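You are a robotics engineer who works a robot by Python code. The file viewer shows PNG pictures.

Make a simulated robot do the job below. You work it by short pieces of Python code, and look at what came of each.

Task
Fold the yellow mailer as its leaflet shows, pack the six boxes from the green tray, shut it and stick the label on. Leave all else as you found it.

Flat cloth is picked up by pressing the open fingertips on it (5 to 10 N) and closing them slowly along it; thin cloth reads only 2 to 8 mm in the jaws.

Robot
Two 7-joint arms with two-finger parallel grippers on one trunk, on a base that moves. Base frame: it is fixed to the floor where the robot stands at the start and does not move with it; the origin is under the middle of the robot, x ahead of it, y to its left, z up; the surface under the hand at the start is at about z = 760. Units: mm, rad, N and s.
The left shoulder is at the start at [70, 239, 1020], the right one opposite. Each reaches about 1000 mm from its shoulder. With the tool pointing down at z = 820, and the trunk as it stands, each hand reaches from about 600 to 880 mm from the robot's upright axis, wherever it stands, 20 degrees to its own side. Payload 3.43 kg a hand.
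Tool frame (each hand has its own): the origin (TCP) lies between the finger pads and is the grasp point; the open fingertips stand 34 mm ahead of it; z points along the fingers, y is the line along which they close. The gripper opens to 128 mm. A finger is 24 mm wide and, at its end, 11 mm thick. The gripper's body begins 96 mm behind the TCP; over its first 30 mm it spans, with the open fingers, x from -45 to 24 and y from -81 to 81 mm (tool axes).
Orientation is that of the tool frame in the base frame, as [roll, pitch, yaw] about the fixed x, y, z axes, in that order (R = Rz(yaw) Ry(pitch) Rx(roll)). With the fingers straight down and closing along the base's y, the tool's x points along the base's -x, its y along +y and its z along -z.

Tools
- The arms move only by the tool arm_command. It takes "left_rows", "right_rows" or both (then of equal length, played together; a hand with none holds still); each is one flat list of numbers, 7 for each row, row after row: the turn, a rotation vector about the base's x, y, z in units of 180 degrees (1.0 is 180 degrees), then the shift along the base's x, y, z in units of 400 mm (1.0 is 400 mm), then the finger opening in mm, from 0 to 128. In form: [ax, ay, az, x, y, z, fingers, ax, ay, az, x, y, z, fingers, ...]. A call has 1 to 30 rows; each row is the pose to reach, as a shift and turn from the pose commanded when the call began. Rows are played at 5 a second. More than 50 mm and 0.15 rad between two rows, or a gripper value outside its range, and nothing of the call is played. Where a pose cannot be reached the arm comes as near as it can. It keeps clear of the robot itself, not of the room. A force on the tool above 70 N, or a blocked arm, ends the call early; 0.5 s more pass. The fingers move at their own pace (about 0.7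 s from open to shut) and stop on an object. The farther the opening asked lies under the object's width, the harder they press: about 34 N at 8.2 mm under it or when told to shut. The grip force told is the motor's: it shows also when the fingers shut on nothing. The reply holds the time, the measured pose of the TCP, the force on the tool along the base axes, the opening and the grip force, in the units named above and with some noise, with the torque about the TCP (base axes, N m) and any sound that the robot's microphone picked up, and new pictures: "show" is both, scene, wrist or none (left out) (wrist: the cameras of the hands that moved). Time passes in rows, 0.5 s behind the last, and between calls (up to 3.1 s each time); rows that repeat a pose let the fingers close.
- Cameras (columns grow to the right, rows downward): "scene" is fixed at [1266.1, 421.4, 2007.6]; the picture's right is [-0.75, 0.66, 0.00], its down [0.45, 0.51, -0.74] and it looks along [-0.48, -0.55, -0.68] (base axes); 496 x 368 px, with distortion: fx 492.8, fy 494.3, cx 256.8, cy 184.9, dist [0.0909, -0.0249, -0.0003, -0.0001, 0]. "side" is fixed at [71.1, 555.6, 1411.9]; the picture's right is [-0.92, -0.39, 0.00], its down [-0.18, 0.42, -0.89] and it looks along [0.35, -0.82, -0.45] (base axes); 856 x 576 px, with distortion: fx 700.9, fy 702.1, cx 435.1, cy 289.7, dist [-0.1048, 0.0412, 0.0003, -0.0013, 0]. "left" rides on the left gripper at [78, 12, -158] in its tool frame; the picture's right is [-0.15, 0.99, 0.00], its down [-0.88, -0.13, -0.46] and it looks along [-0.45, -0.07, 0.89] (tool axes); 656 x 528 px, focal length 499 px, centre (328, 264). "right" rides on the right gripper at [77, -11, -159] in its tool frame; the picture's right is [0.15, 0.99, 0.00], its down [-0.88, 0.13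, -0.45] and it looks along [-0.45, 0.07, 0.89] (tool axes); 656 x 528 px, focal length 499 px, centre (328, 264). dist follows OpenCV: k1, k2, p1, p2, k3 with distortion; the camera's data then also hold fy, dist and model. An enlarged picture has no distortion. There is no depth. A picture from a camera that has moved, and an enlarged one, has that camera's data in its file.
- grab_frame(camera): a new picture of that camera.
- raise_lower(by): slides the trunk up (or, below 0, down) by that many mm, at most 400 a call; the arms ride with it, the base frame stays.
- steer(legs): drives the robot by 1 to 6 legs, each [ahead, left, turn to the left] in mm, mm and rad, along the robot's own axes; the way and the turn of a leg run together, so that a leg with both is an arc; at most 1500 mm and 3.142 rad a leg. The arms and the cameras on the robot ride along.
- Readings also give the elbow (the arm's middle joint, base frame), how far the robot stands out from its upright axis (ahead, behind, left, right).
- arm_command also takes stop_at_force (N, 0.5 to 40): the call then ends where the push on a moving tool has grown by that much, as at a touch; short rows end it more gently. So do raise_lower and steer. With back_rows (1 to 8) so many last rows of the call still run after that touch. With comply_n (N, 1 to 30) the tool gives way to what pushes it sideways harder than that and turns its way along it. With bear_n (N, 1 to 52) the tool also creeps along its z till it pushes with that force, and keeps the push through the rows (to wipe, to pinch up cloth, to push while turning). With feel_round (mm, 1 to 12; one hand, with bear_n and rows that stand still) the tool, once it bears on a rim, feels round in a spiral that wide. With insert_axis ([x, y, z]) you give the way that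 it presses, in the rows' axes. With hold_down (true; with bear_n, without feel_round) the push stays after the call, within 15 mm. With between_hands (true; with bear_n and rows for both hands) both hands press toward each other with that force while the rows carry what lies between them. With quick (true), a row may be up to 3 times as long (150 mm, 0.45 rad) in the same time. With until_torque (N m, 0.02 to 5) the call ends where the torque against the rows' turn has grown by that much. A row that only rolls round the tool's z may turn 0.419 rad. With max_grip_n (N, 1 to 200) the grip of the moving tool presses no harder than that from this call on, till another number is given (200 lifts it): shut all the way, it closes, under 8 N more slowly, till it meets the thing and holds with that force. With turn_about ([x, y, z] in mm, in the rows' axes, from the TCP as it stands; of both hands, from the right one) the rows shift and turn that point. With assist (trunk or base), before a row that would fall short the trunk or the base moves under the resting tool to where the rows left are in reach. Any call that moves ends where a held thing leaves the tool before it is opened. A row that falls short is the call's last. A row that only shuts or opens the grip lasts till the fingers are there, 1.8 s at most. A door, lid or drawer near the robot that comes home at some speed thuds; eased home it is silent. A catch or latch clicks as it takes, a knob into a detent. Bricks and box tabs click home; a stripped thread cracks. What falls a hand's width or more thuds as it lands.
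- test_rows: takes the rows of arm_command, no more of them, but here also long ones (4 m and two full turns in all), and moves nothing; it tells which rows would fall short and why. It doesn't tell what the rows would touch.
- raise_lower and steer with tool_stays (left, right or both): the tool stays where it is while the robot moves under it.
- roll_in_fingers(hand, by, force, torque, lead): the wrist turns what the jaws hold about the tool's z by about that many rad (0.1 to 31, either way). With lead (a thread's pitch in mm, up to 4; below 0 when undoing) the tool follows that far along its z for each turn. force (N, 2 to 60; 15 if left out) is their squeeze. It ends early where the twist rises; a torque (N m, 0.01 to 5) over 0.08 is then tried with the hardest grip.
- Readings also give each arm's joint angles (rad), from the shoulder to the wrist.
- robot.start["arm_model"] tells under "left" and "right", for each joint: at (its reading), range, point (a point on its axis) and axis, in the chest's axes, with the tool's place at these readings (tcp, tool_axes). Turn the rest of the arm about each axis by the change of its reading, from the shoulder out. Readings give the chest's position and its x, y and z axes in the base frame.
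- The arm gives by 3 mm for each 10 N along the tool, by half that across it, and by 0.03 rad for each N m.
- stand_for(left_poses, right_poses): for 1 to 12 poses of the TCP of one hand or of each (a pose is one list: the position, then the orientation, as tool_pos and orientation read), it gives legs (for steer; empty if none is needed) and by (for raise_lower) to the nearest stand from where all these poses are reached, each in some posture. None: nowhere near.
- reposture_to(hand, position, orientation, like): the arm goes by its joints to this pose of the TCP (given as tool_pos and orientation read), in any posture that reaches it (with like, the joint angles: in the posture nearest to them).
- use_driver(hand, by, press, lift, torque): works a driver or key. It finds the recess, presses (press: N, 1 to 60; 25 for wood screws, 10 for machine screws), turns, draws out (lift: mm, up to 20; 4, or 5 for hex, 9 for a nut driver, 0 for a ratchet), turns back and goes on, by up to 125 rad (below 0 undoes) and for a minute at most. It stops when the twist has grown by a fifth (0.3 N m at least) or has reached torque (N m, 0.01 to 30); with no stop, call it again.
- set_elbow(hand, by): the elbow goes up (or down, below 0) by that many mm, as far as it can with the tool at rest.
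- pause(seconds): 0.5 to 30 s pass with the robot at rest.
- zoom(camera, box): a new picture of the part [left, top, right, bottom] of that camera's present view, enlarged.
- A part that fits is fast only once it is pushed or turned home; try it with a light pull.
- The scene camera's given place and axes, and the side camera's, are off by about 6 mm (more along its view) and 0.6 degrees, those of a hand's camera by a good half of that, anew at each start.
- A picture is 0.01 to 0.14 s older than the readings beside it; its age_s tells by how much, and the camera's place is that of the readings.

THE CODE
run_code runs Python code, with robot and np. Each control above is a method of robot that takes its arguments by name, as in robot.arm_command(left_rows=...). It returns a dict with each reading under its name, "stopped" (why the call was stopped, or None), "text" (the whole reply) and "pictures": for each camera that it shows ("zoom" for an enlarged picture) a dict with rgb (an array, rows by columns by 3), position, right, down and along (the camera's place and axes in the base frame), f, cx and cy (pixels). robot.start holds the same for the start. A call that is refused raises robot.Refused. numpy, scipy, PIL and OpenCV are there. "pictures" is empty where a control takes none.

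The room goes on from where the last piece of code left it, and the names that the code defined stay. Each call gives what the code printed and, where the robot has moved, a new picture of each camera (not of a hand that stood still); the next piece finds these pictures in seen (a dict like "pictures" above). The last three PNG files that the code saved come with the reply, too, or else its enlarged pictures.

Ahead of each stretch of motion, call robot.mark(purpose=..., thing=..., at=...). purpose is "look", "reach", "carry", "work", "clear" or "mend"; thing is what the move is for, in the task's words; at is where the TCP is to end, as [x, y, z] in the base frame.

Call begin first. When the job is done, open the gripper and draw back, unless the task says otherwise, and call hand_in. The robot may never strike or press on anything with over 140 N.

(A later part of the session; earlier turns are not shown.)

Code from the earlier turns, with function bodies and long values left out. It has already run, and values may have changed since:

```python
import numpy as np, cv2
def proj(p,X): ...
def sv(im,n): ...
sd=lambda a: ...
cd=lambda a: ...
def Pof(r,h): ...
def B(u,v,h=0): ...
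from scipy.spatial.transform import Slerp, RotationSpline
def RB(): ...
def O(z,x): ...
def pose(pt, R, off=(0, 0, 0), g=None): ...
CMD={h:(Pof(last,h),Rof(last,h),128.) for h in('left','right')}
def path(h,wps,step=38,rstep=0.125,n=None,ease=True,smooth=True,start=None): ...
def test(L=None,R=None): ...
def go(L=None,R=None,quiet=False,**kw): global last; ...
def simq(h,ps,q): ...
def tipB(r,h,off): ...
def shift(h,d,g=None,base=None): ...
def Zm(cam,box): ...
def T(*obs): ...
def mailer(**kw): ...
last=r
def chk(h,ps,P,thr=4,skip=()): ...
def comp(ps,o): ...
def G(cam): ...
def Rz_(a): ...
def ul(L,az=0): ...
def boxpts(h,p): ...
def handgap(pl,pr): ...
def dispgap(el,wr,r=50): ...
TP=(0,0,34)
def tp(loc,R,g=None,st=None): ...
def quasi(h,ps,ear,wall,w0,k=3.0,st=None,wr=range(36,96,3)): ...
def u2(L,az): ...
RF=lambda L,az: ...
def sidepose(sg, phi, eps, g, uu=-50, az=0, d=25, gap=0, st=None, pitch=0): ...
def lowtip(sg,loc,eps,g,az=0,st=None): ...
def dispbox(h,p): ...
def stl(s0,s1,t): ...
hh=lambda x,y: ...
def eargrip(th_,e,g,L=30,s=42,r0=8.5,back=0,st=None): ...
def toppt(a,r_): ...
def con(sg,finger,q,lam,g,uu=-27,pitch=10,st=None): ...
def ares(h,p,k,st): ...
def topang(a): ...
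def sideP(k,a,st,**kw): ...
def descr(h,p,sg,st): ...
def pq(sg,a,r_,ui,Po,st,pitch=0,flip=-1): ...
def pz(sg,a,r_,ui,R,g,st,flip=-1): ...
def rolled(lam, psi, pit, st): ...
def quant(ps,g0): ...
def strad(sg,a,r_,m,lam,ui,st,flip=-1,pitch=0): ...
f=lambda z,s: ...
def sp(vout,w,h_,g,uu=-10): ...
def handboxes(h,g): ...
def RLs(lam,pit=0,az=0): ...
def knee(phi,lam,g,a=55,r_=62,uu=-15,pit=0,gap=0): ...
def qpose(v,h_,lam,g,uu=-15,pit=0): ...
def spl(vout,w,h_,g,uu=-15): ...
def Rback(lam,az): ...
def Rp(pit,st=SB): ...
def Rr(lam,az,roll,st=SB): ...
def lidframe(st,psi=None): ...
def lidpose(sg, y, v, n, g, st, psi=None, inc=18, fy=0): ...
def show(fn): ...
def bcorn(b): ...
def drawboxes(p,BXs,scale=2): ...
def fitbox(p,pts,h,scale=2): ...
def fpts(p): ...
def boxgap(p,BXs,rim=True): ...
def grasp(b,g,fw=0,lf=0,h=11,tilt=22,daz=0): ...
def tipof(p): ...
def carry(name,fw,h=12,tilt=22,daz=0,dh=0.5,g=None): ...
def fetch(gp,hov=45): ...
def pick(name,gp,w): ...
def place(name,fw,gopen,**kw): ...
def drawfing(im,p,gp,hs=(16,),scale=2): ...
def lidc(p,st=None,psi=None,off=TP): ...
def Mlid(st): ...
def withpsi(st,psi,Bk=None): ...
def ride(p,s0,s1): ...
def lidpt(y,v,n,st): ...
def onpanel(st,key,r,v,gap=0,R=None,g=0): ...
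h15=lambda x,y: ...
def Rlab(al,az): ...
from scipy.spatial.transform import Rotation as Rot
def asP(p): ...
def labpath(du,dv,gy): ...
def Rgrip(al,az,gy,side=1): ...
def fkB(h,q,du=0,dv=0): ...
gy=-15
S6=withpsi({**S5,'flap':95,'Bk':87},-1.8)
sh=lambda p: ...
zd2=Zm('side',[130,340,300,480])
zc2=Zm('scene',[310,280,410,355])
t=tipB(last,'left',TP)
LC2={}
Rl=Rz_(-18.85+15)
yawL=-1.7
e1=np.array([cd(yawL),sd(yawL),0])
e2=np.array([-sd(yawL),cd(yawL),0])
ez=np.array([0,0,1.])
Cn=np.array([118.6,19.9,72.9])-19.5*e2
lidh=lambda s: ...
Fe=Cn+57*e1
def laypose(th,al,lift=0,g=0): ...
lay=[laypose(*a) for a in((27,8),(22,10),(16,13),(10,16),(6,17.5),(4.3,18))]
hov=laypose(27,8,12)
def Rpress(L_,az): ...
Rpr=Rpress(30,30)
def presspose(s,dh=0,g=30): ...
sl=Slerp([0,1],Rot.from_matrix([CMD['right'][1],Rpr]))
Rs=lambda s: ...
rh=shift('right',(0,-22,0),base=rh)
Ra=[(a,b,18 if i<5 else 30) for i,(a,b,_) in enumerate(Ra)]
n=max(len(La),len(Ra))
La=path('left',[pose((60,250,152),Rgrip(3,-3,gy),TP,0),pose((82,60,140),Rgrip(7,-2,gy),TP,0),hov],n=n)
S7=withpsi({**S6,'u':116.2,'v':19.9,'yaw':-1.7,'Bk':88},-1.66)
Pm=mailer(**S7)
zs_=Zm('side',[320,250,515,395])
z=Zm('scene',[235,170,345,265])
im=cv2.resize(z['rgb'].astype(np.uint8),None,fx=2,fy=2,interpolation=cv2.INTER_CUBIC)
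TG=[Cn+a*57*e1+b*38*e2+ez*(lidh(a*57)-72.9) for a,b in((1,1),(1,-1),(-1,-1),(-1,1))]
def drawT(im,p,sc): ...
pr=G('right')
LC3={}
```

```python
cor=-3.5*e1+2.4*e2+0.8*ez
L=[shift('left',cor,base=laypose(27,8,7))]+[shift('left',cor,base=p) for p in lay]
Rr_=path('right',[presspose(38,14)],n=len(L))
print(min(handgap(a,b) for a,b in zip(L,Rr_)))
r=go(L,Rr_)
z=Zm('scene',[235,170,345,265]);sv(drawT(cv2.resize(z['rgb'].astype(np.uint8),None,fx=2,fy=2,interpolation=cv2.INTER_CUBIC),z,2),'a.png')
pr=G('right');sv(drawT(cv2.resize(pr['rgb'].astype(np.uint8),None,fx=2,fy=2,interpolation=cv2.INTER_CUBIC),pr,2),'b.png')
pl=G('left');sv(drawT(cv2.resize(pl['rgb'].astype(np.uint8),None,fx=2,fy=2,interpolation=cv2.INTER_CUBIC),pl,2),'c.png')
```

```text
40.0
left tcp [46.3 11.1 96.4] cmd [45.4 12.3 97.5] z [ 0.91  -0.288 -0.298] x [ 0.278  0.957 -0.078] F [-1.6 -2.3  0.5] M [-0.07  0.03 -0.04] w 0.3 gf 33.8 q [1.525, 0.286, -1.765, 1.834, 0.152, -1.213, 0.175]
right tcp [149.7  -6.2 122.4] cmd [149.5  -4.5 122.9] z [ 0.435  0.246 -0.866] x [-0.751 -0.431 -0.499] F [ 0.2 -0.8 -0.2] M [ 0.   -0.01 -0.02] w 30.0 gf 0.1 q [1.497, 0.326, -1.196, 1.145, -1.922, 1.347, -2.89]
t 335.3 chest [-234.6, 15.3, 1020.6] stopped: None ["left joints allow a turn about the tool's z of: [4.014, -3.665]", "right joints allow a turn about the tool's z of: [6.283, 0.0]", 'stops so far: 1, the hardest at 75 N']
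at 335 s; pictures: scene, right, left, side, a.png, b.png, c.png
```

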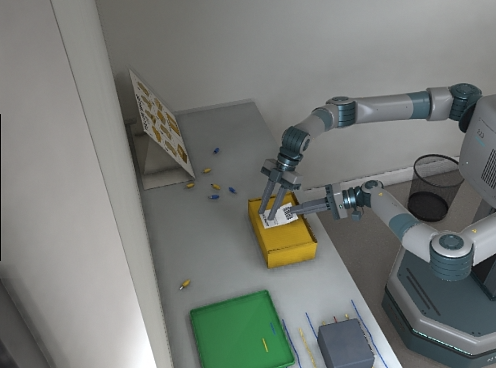

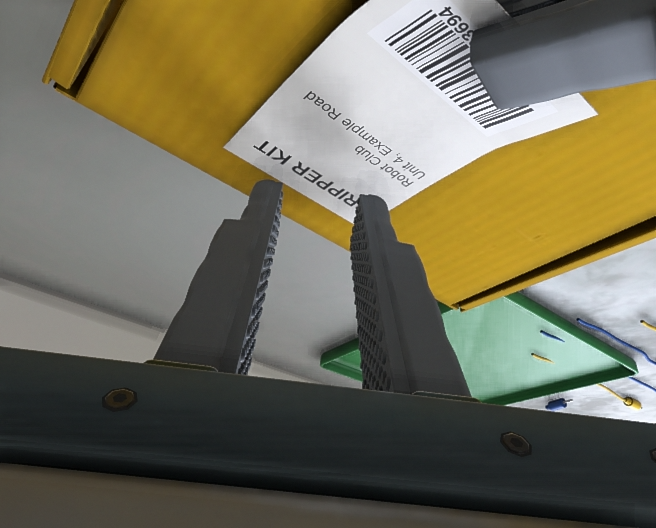

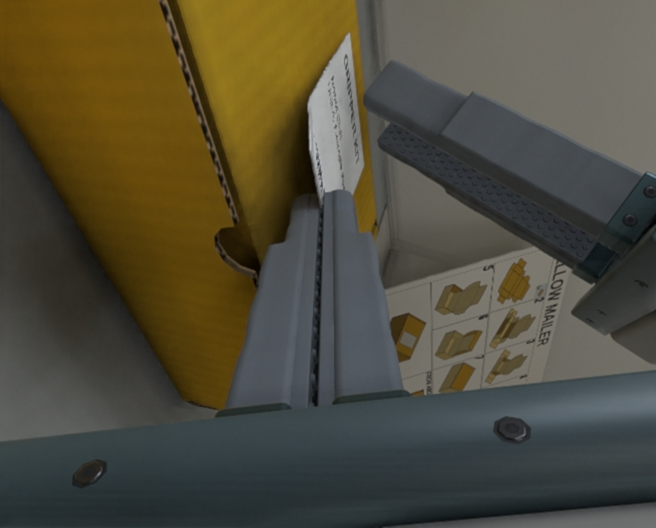

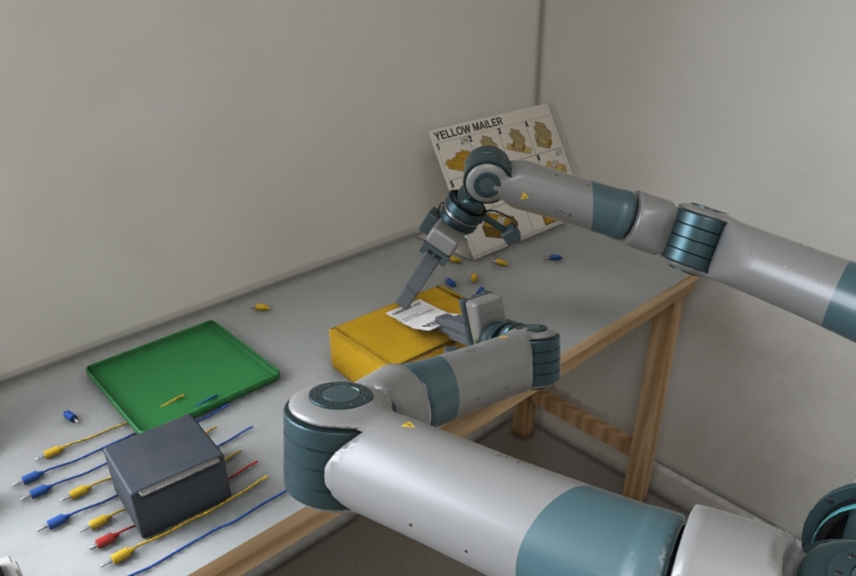

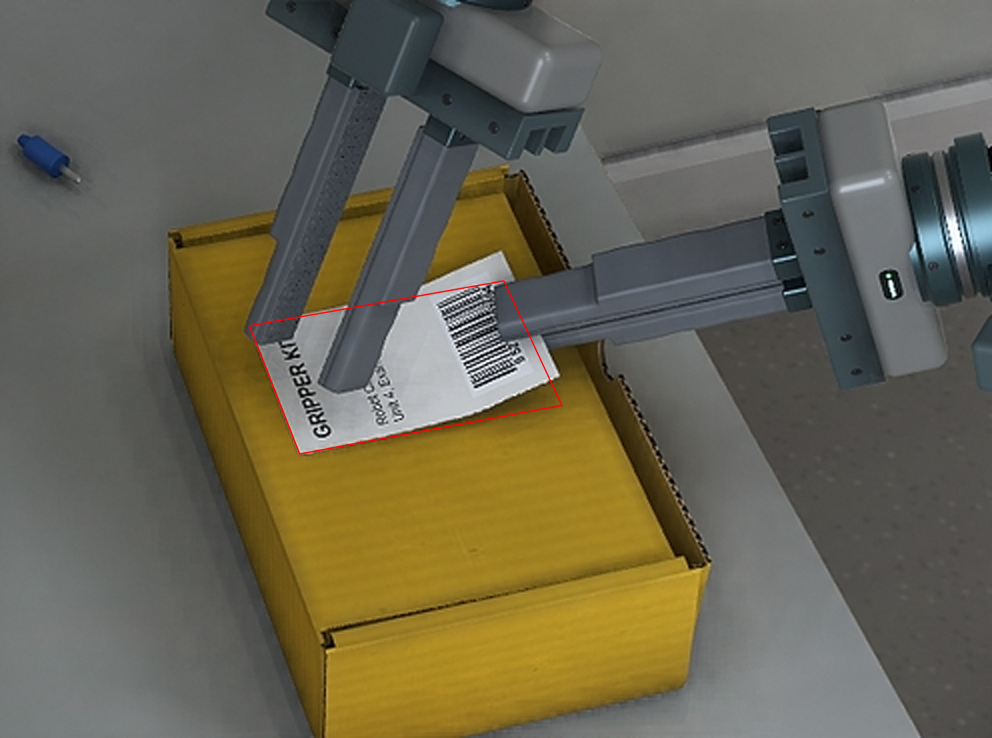

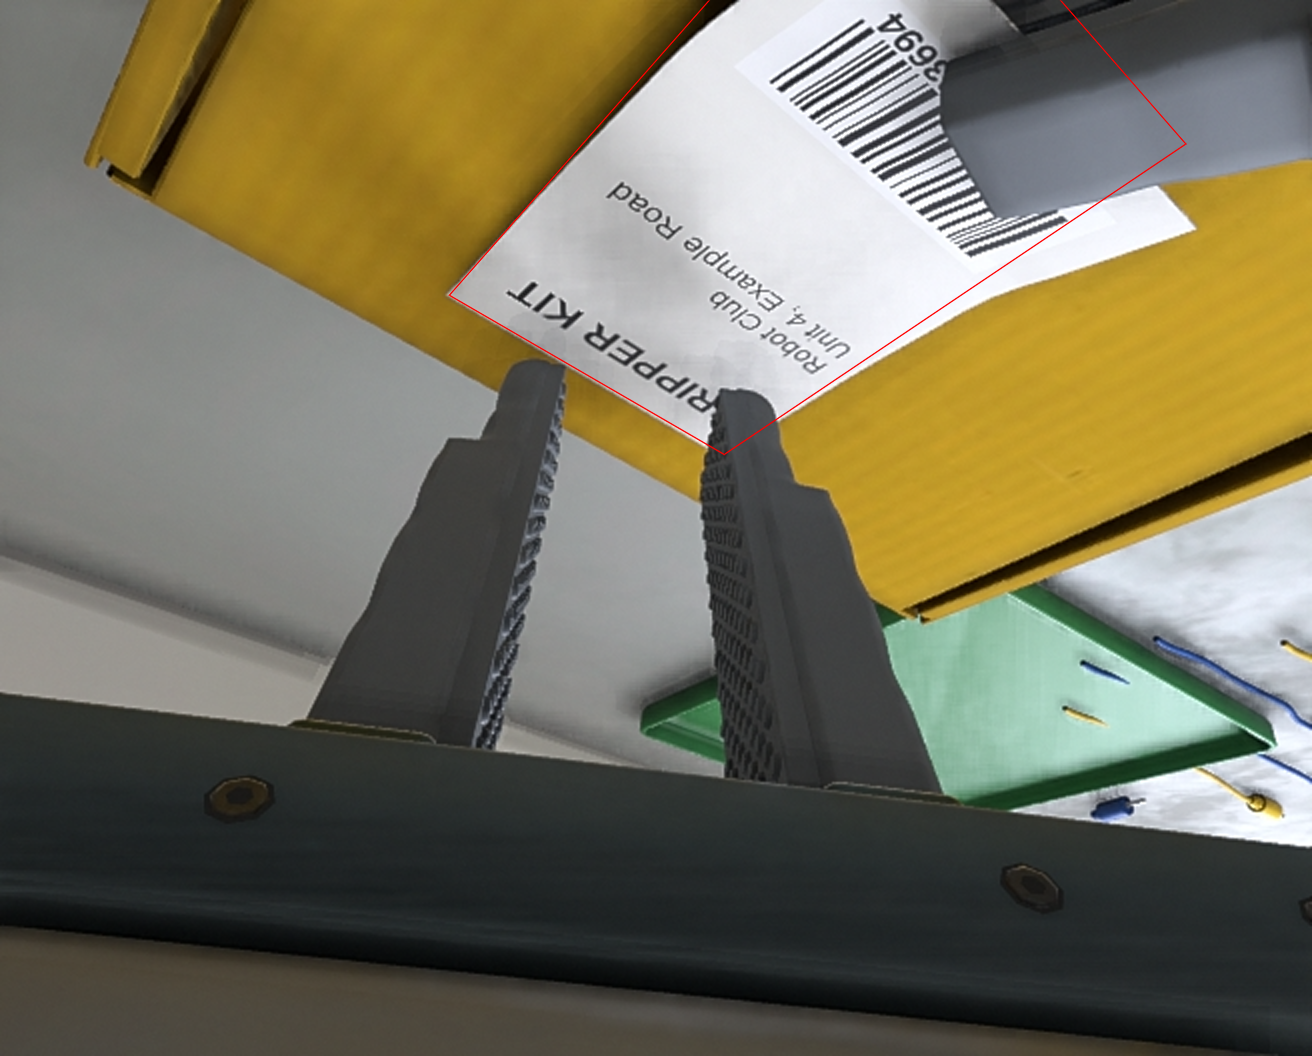

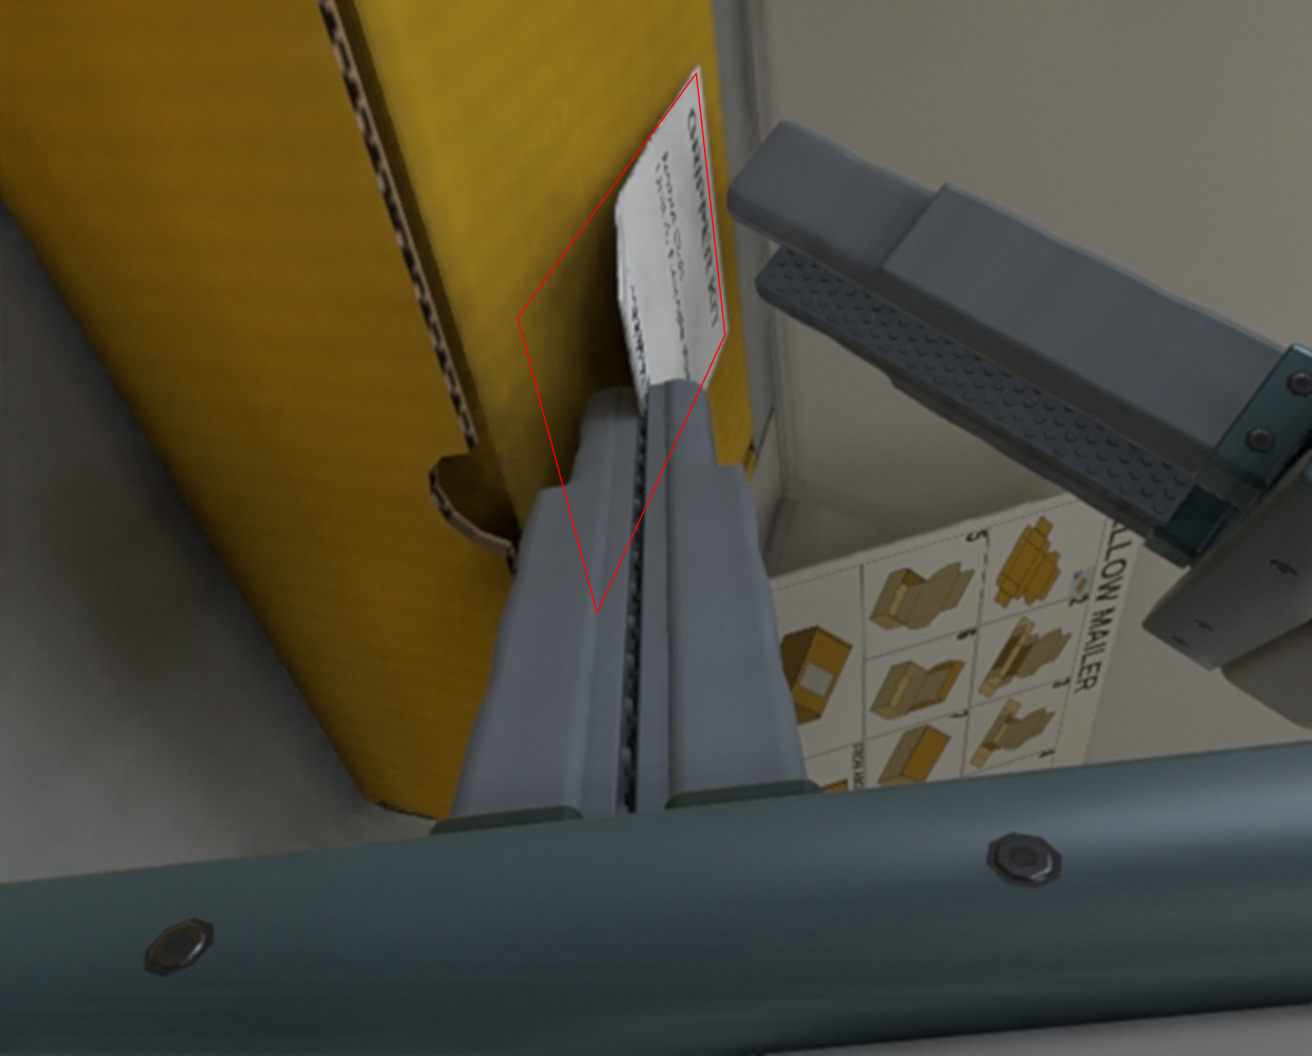

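```python
offR=Pof(last,'right')-CMD['right'][0];offR[2]=0
Rr_=comp([presspose(38,d) for d in(6,1,-1.5,-3.5,-5.5)],offR)
robot.mark(purpose='work',thing='press the label onto the lid',at=Rr_[-2][0].tolist())
r=go(R=Rr_,stop_at_force=7)
print(tipB(r,'right',(11,0,34)).round(1),lidh(38))
z=Zm('scene',[235,170,345,265]);sv(drawT(cv2.resize(z['rgb'].astype(np.uint8),None,fx=2,fy=2,interpolation=cv2.INTER_CUBIC),z,2),'a.png')
pl=G('left');sv(drawT(cv2.resize(pl['rgb'].astype(np.uint8),None,fx=2,fy=2,interpolation=cv2.INTER_CUBIC),pl,2),'c.png')
```

```text
left tcp [44.8 11.8 97.1] cmd [45.4 12.3 97.5] z [ 0.91  -0.288 -0.298] x [ 0.278  0.958 -0.076] F [0.4 0.3 0.2] M [-0.02 -0.03 -0.09] w 0.3 gf 33.8 q [1.525, 0.286, -1.765, 1.833, 0.154, -1.213, 0.173]
right tcp [149.5  -3.8 111.8] cmd [149.5  -3.8 111.8] z [ 0.439  0.247 -0.864] x [-0.748 -0.432 -0.504] F [0.2 0.3 2. ] M [-0.    0.03 -0.01] w 30.0 gf 0.1 q [1.482, 0.33, -1.206, 1.157, -1.934, 1.328, -2.88]
t 337.0 chest [-234.6, 15.4, 1020.5] stopped: stopped in row 5 (right hand): the force on the tool changed by as much as was asked; the commanded pose now lies on the row's line, as far along as the tool got ["right joints allow a turn about the tool's z of: [6.283, 0.0]", 'stops so far: 1, the hardest at 75 N', "stopped in row 5 (right hand): the force on the tool changed by as much as was asked; the commanded pose now lies on the row's line, as far along as the tool got"]
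[156.2  -0.2  76.9] 74.00126184384757
at 337 s; pictures: scene, right, side, a.png, c.png
```

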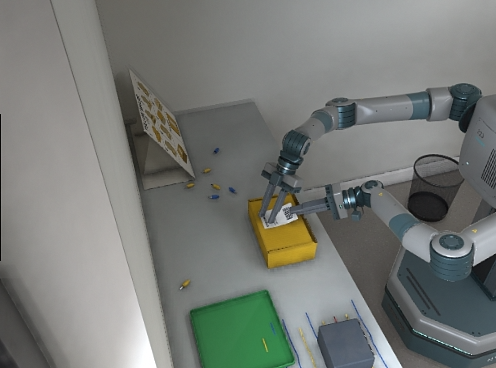

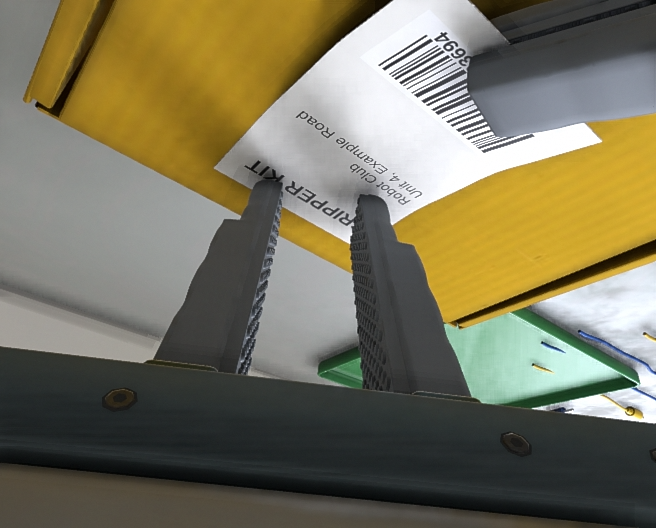

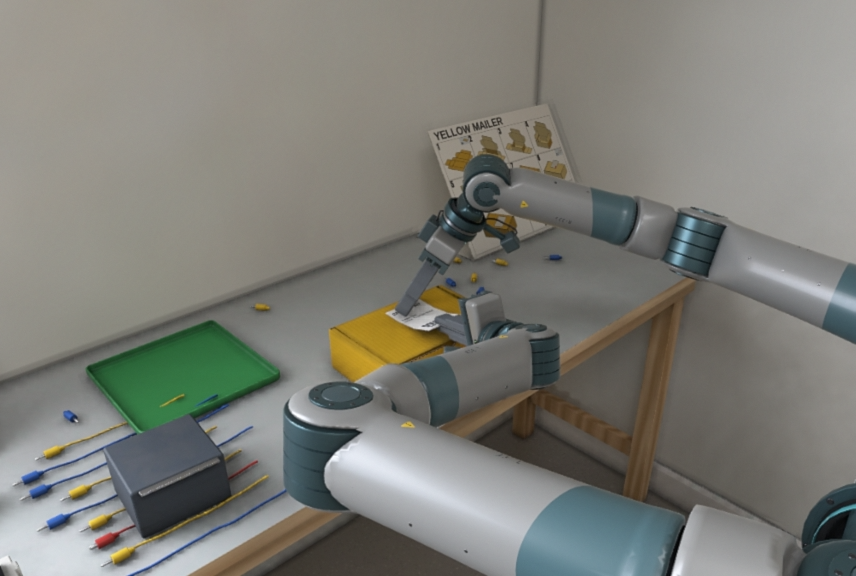

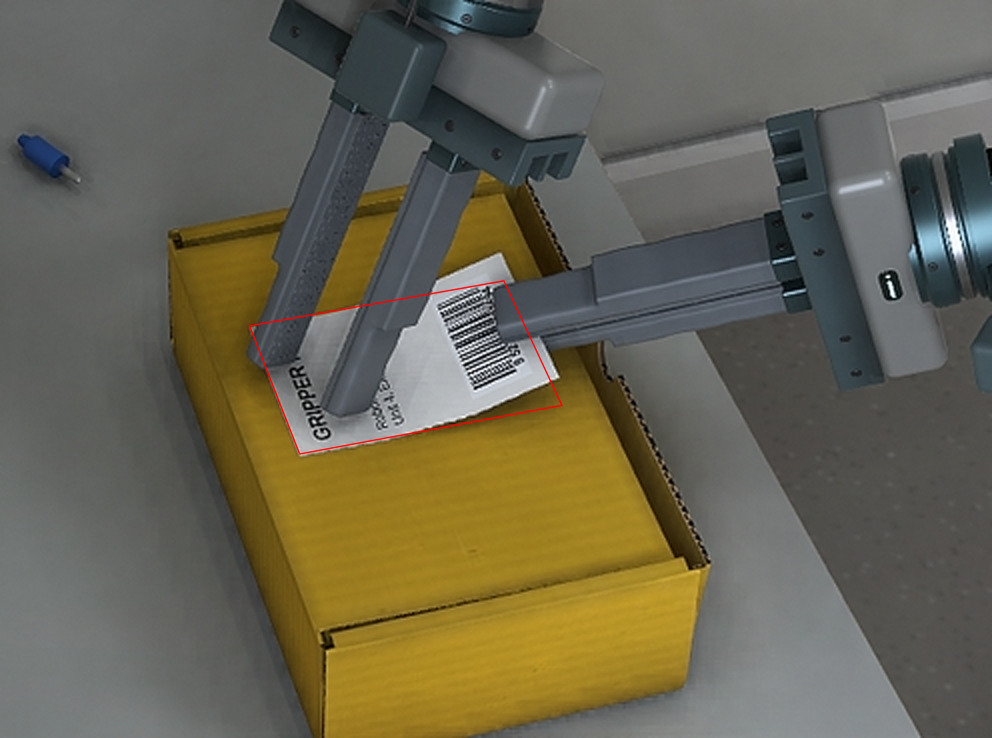

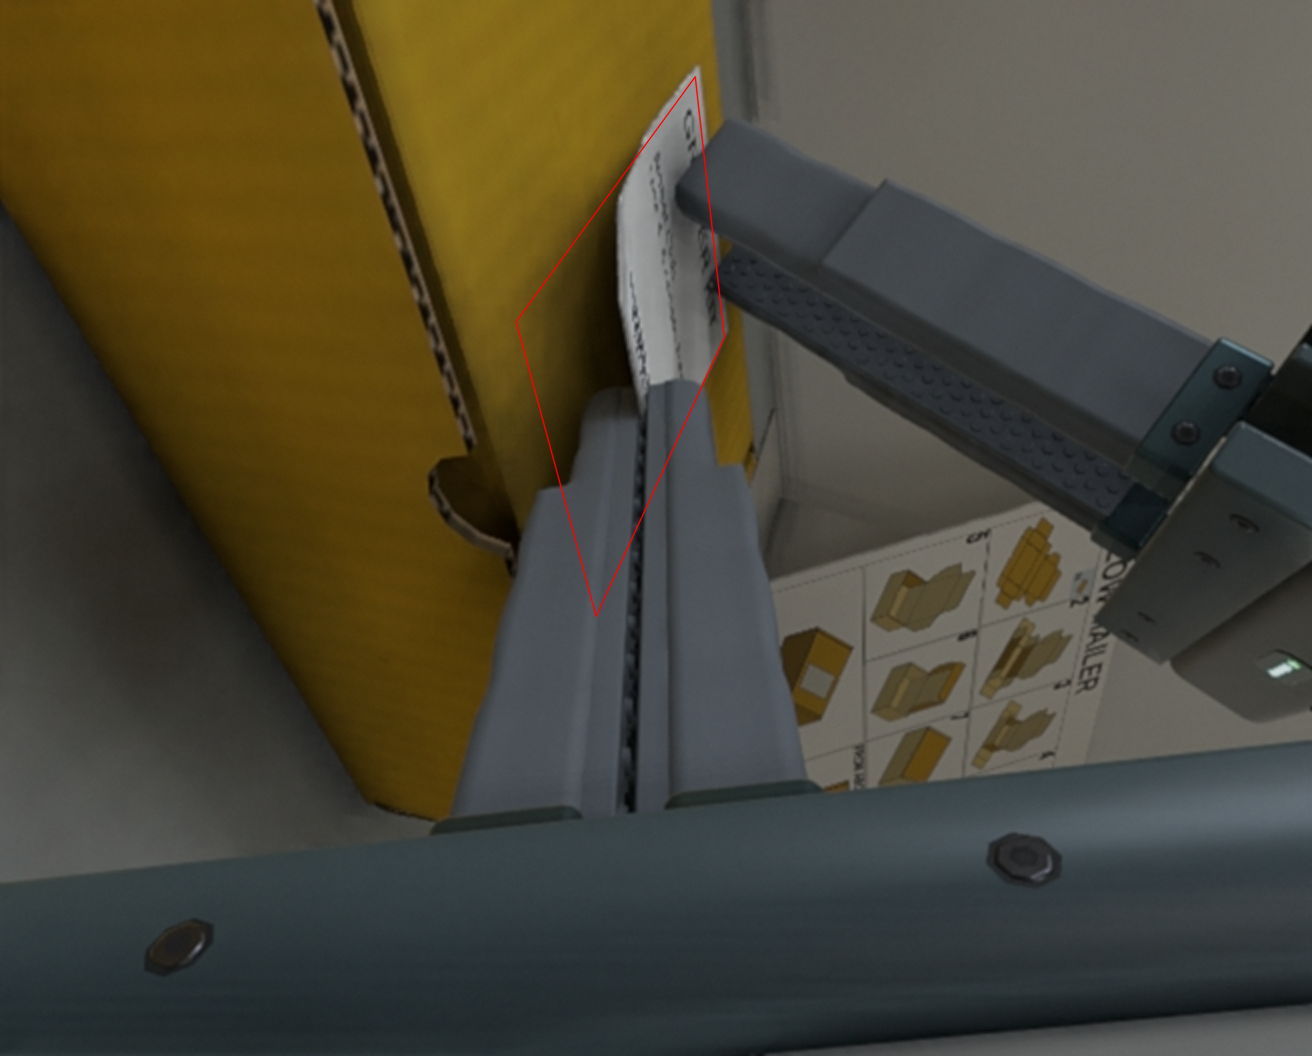

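```python
hold=shift('right',(0,0,-2.6));Rl_=CMD['left'][1];zl_=RB().T@Rl_[:,2]
r=go([shift('left',(0,0,2)),shift('left',(0,0,3.5),g=8),shift('left',(0,0,3.5),g=8)],[hold]*3,quiet=True)
print(r['left_grip_width'],RB().T@np.array(r['left_contact_force']),RB().T@np.array(r['right_contact_force']));assert r['left_grip_width']>6
L=[shift('left',-zl_*d+np.array([0,dv,dz])) for d,dv,dz in((8,0,0),(20,0,0),(38,2,2),(62,12,8),(86,32,18),(104,58,28),(114,78,34))]
robot.mark(purpose='clear',thing='label (left hand lets go)',at=L[-1][0].tolist())
print(min(handgap(p,CMD['right']) for p in L),handgap(L[-1],presspose(-40)))
r=go(L)
z=Zm('scene',[235,170,345,265]);sv(drawT(cv2.resize(z['rgb'].astype(np.uint8),None,fx=2,fy=2,interpolation=cv2.INTER_CUBIC),z,2),'a.png')
pl=G('left');sv(cv2.resize(pl['rgb'].astype(np.uint8),None,fx=2,fy=2,interpolation=cv2.INTER_CUBIC),'c.png')
```

```text
8.0 [0.02379174 0.44658029 0.        ] [-0.09169523 -0.03989968  6.6       ]
41.0 61.0
left tcp [-59.  124.3 168.5] cmd [-58.4 122.9 169.1] z [ 0.909 -0.289 -0.3  ] x [ 0.28   0.957 -0.076] F [ 0.  -0.1 -0.5] M [ 0.02  0.01 -0.02] w 8.0 gf 0.0 q [1.641, 0.579, -1.721, 2.318, 0.25, -1.396, 0.155]
right tcp [149.3  -3.8 111.6] cmd [149.5  -3.8 109.2] z [ 0.441  0.248 -0.863] x [-0.746 -0.434 -0.506] F [-1.3 -0.2  6. ] M [-0.1  -0.07 -0.05] w 29.9 gf 0.1 q [1.485, 0.332, -1.218, 1.157, -1.929, 1.319, -2.878]
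t 339.5 chest [-235.7, 17.4, 1021.1] stopped: None ["left joints allow a turn about the tool's z of: [4.014, -4.363]", 'stops so far: 1, the hardest at 75 N']
at 340 s; pictures: scene, left, side, a.png, c.png
```

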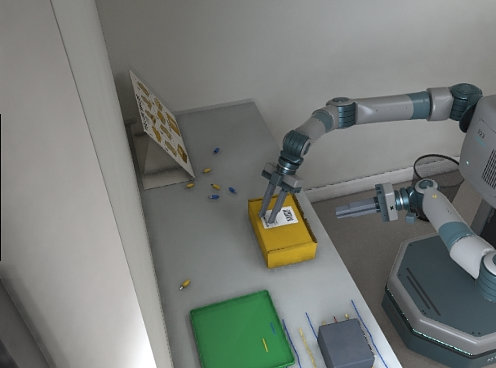

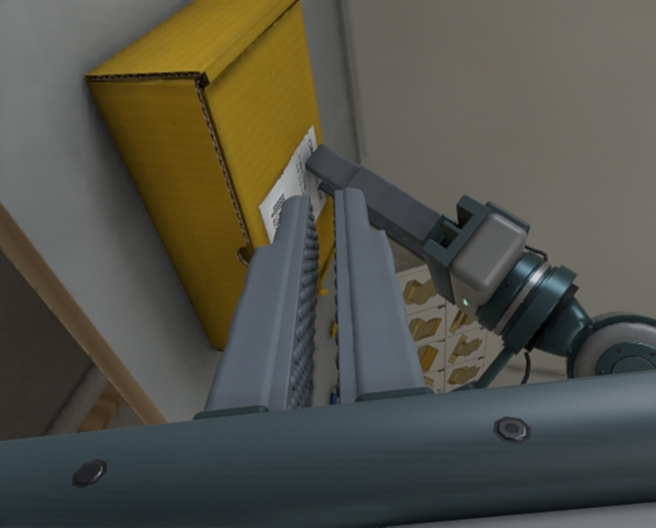

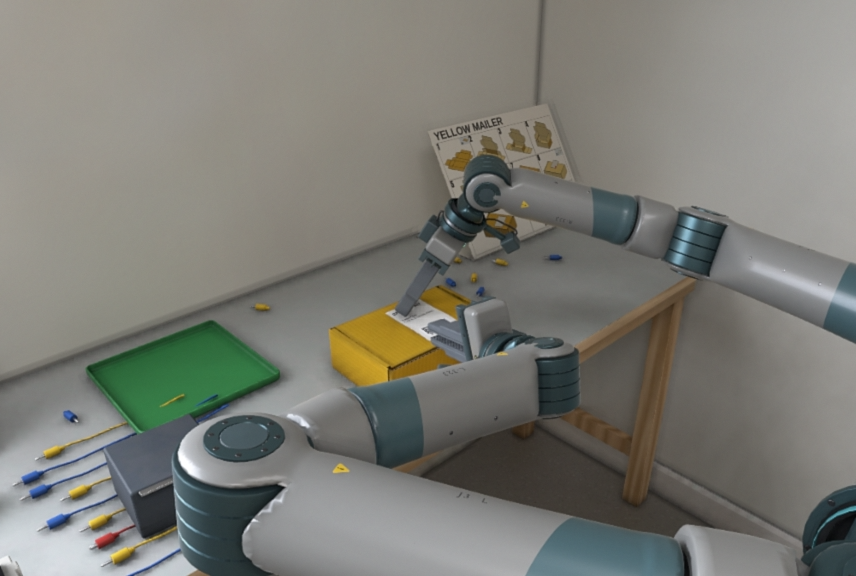

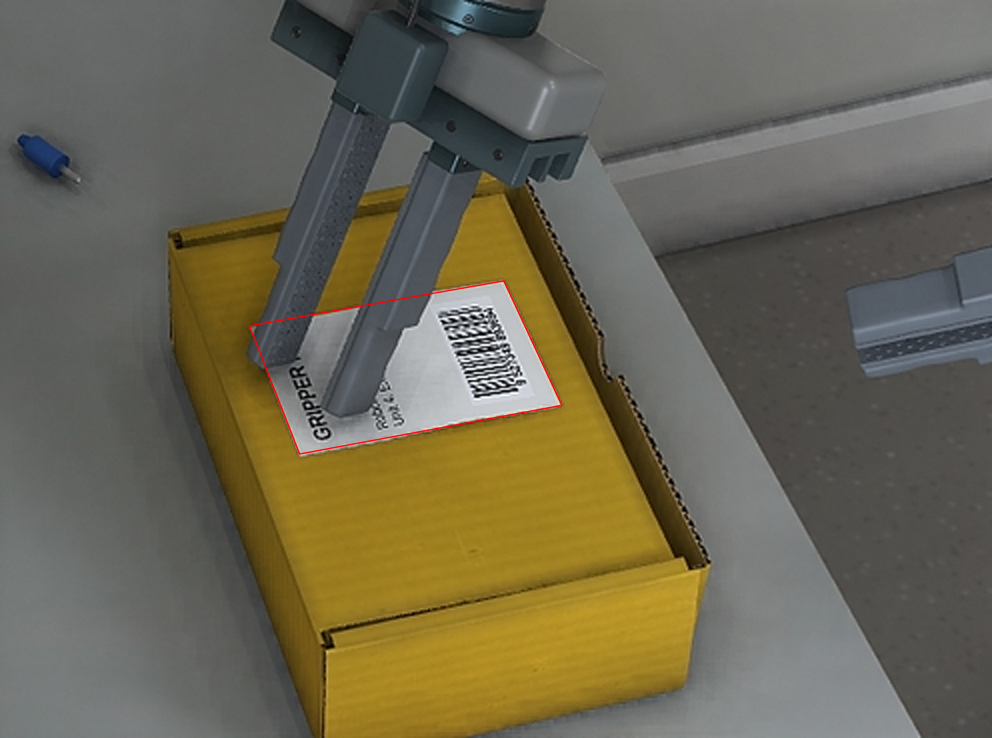

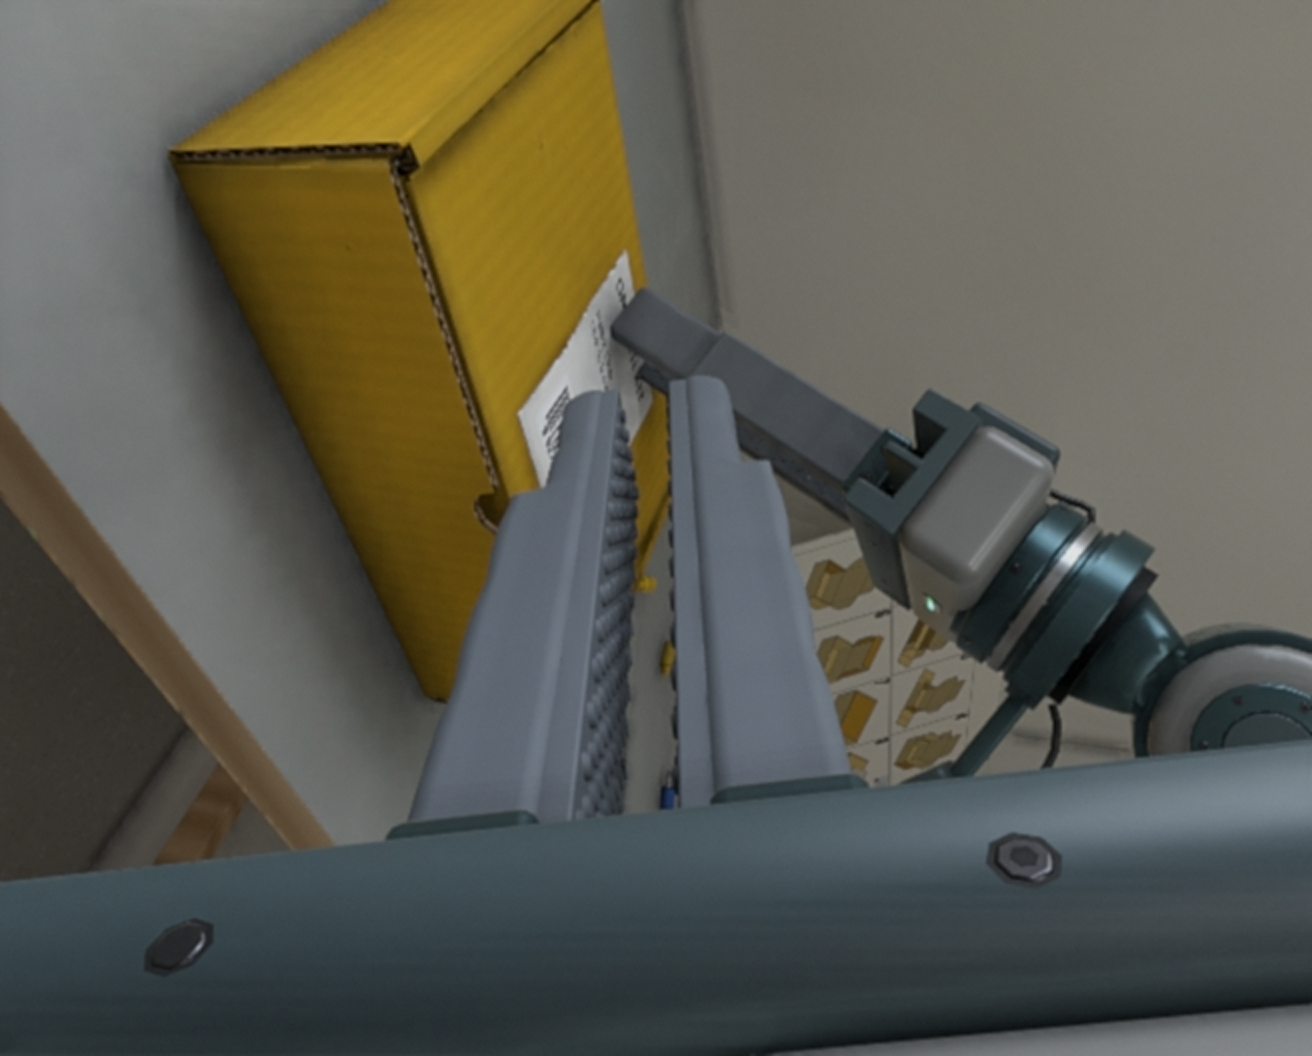

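```python
z0=Zm('scene',[255,195,315,245]);pl0=G('left')
firm=shift('right',(0,0,-2.8))
robot.mark(purpose='work',thing='press the label onto the lid',at=firm[0].tolist())
r=go(R=[firm]*3,quiet=True);print('firm',RB().T@np.array(r['right_contact_force']))
z1=Zm('scene',[255,195,315,245])
Rr_=[shift('right',(0,0,4.6))]+[shift('right',-e1*d+[0,0,4.6-0.03*d]) for d in(4,9)]
r=go(R=Rr_)
z2=Zm('scene',[255,195,315,245])
for nm,zz in(('a',z0),('b',z1),('c',z2)): sv(drawT(cv2.resize(zz['rgb'].astype(np.uint8),None,fx=2,fy=2,interpolation=cv2.INTER_CUBIC),zz,2),nm+'.png')
```

```text
firm [-1.49859923 -2.06983099 10.5       ]
left tcp [-58.  124.  167.8] cmd [-58.4 122.9 169.1] z [ 0.911 -0.289 -0.296] x [ 0.279  0.957 -0.077] F [ 0.  -0.1  0.1] M [-0.03  0.02  0.01] w 8.0 gf 0.1 q [1.641, 0.578, -1.721, 2.318, 0.251, -1.4, 0.155]
right tcp [140.6  -1.3 110.8] cmd [140.6  -3.6 110.7] z [ 0.444  0.248 -0.861] x [-0.745 -0.432 -0.508] F [2.2 0.5 4.7] M [-0.03 -0.08 -0.01] w 29.8 gf 0.4 q [1.482, 0.349, -1.22, 1.206, -1.934, 1.325, -2.847]
t 341.4 chest [-235.2, 17.2, 1021.1] stopped: None ["right joints allow a turn about the tool's z of: [6.283, -0.175]", 'stops so far: 1, the hardest at 75 N']
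at 341 s; pictures: scene, right, side, a.png, b.png, c.png
```

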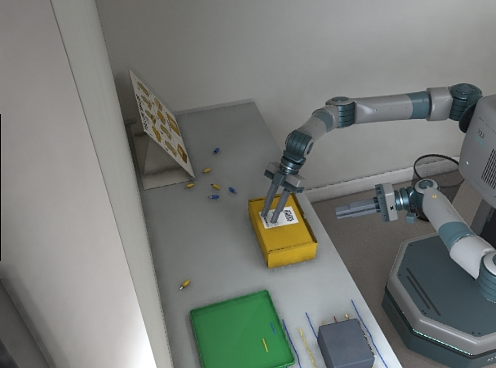

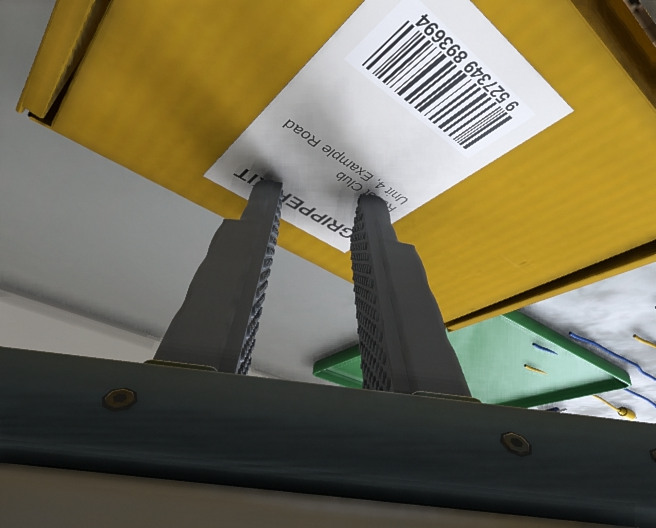

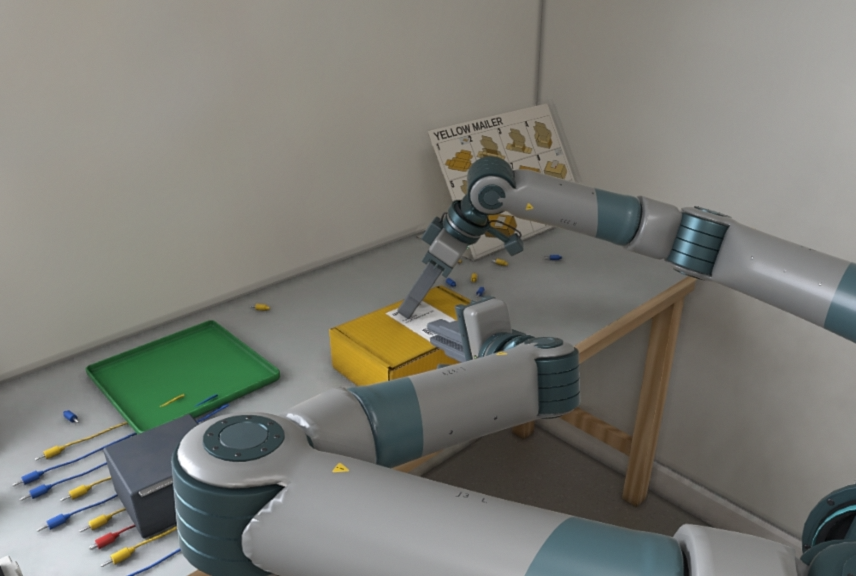

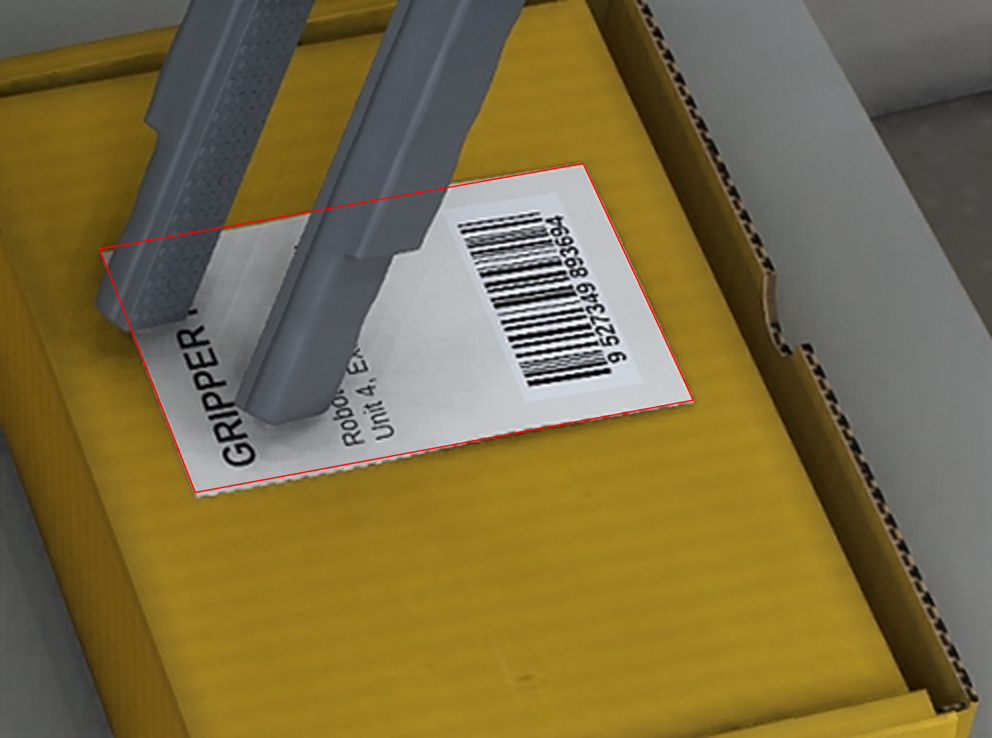

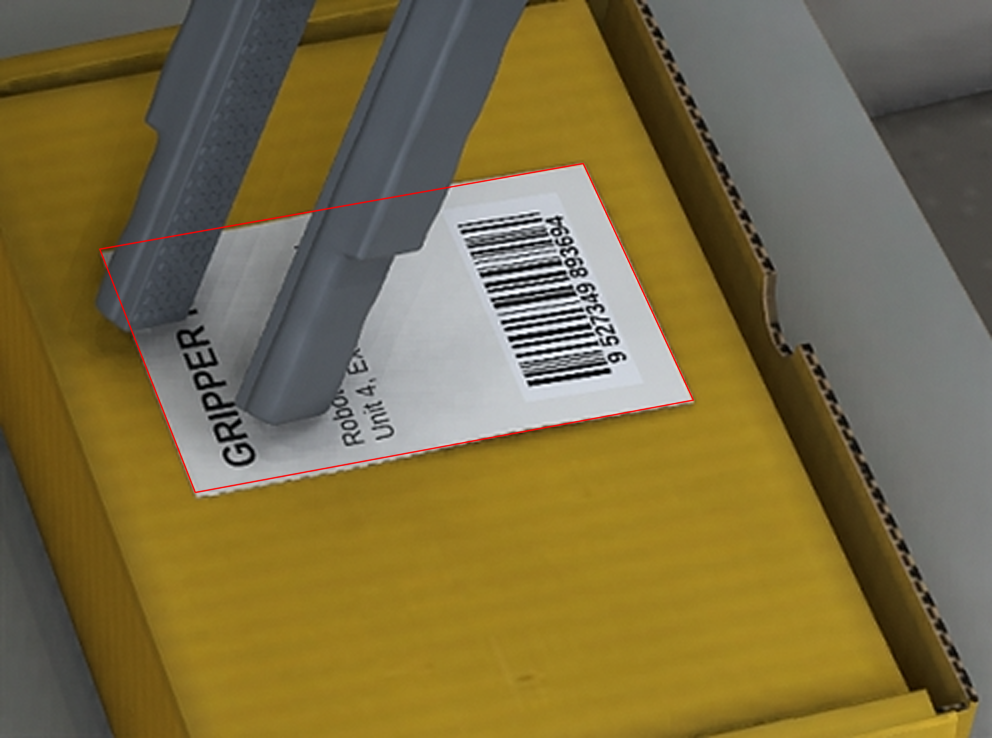

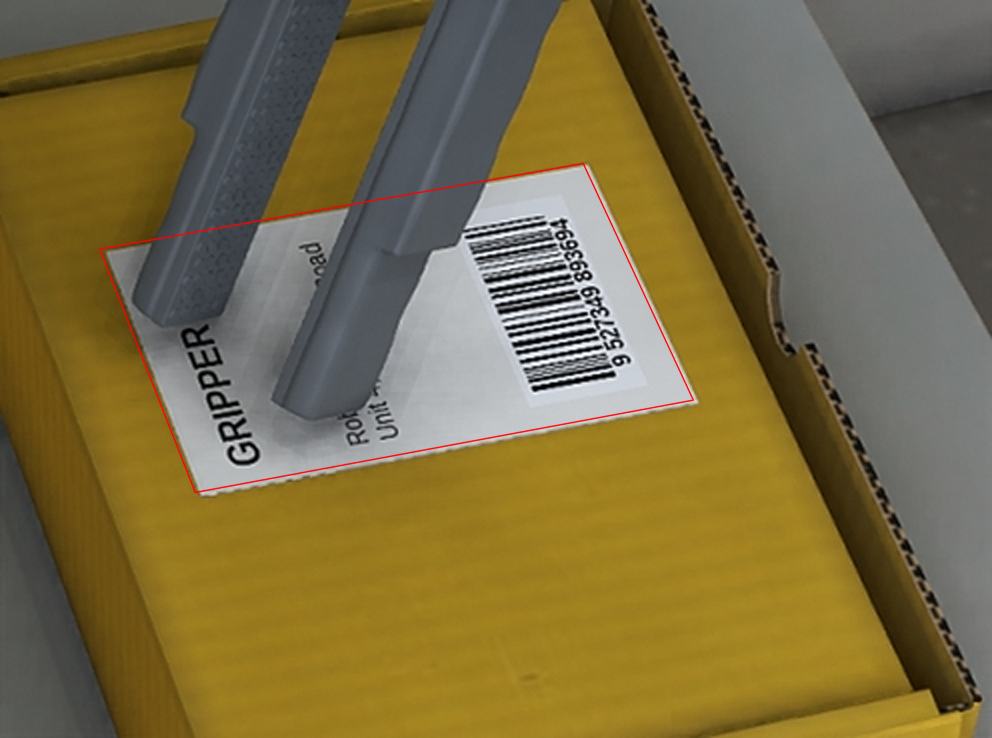

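```python
def press(s0,s1):
    Rr_=[presspose(s0-3,9),presspose((s0+s1)/2,13),presspose(s1+1,9),presspose(s1,3),presspose(s1,-1),presspose(s1,-2.8),presspose(s1,-2.8),presspose(s1,-2.8)]
    robot.mark(purpose='work',thing='press the label onto the lid',at=Rr_[-1][0].tolist())
    r=go(R=comp(Rr_,offR*0.5),quiet=True);F_=RB().T@np.array(r['right_mean force']);print(s1,r['stopped'],F_.round(1),tipB(r,'right',(11,0,34)).round(1),r['right_moment'],[l for l in r['text'].split('\n') if 'heard' in l]);return r,F_
r,F_=press(29,-1);assert 5<F_[2]<25
r,F_=press(-1,-40)
z2=Zm('scene',[245,185,325,255]);sv(drawT(cv2.resize(z2['rgb'].astype(np.uint8),None,fx=2,fy=2,interpolation=cv2.INTER_CUBIC),z2,2),'a.png')
```

```text
-1 None [ 0.6  0.3 11.2] [116.9   3.6  75.9] [-0.2, -0.15, 0.01] []
-40 None [ 0.8 -0.6 10.2] [77.4  3.1 73.3] [-0.2, -0.09, 0.01] []
at 345 s; pictures: scene, right, side, a.png
```

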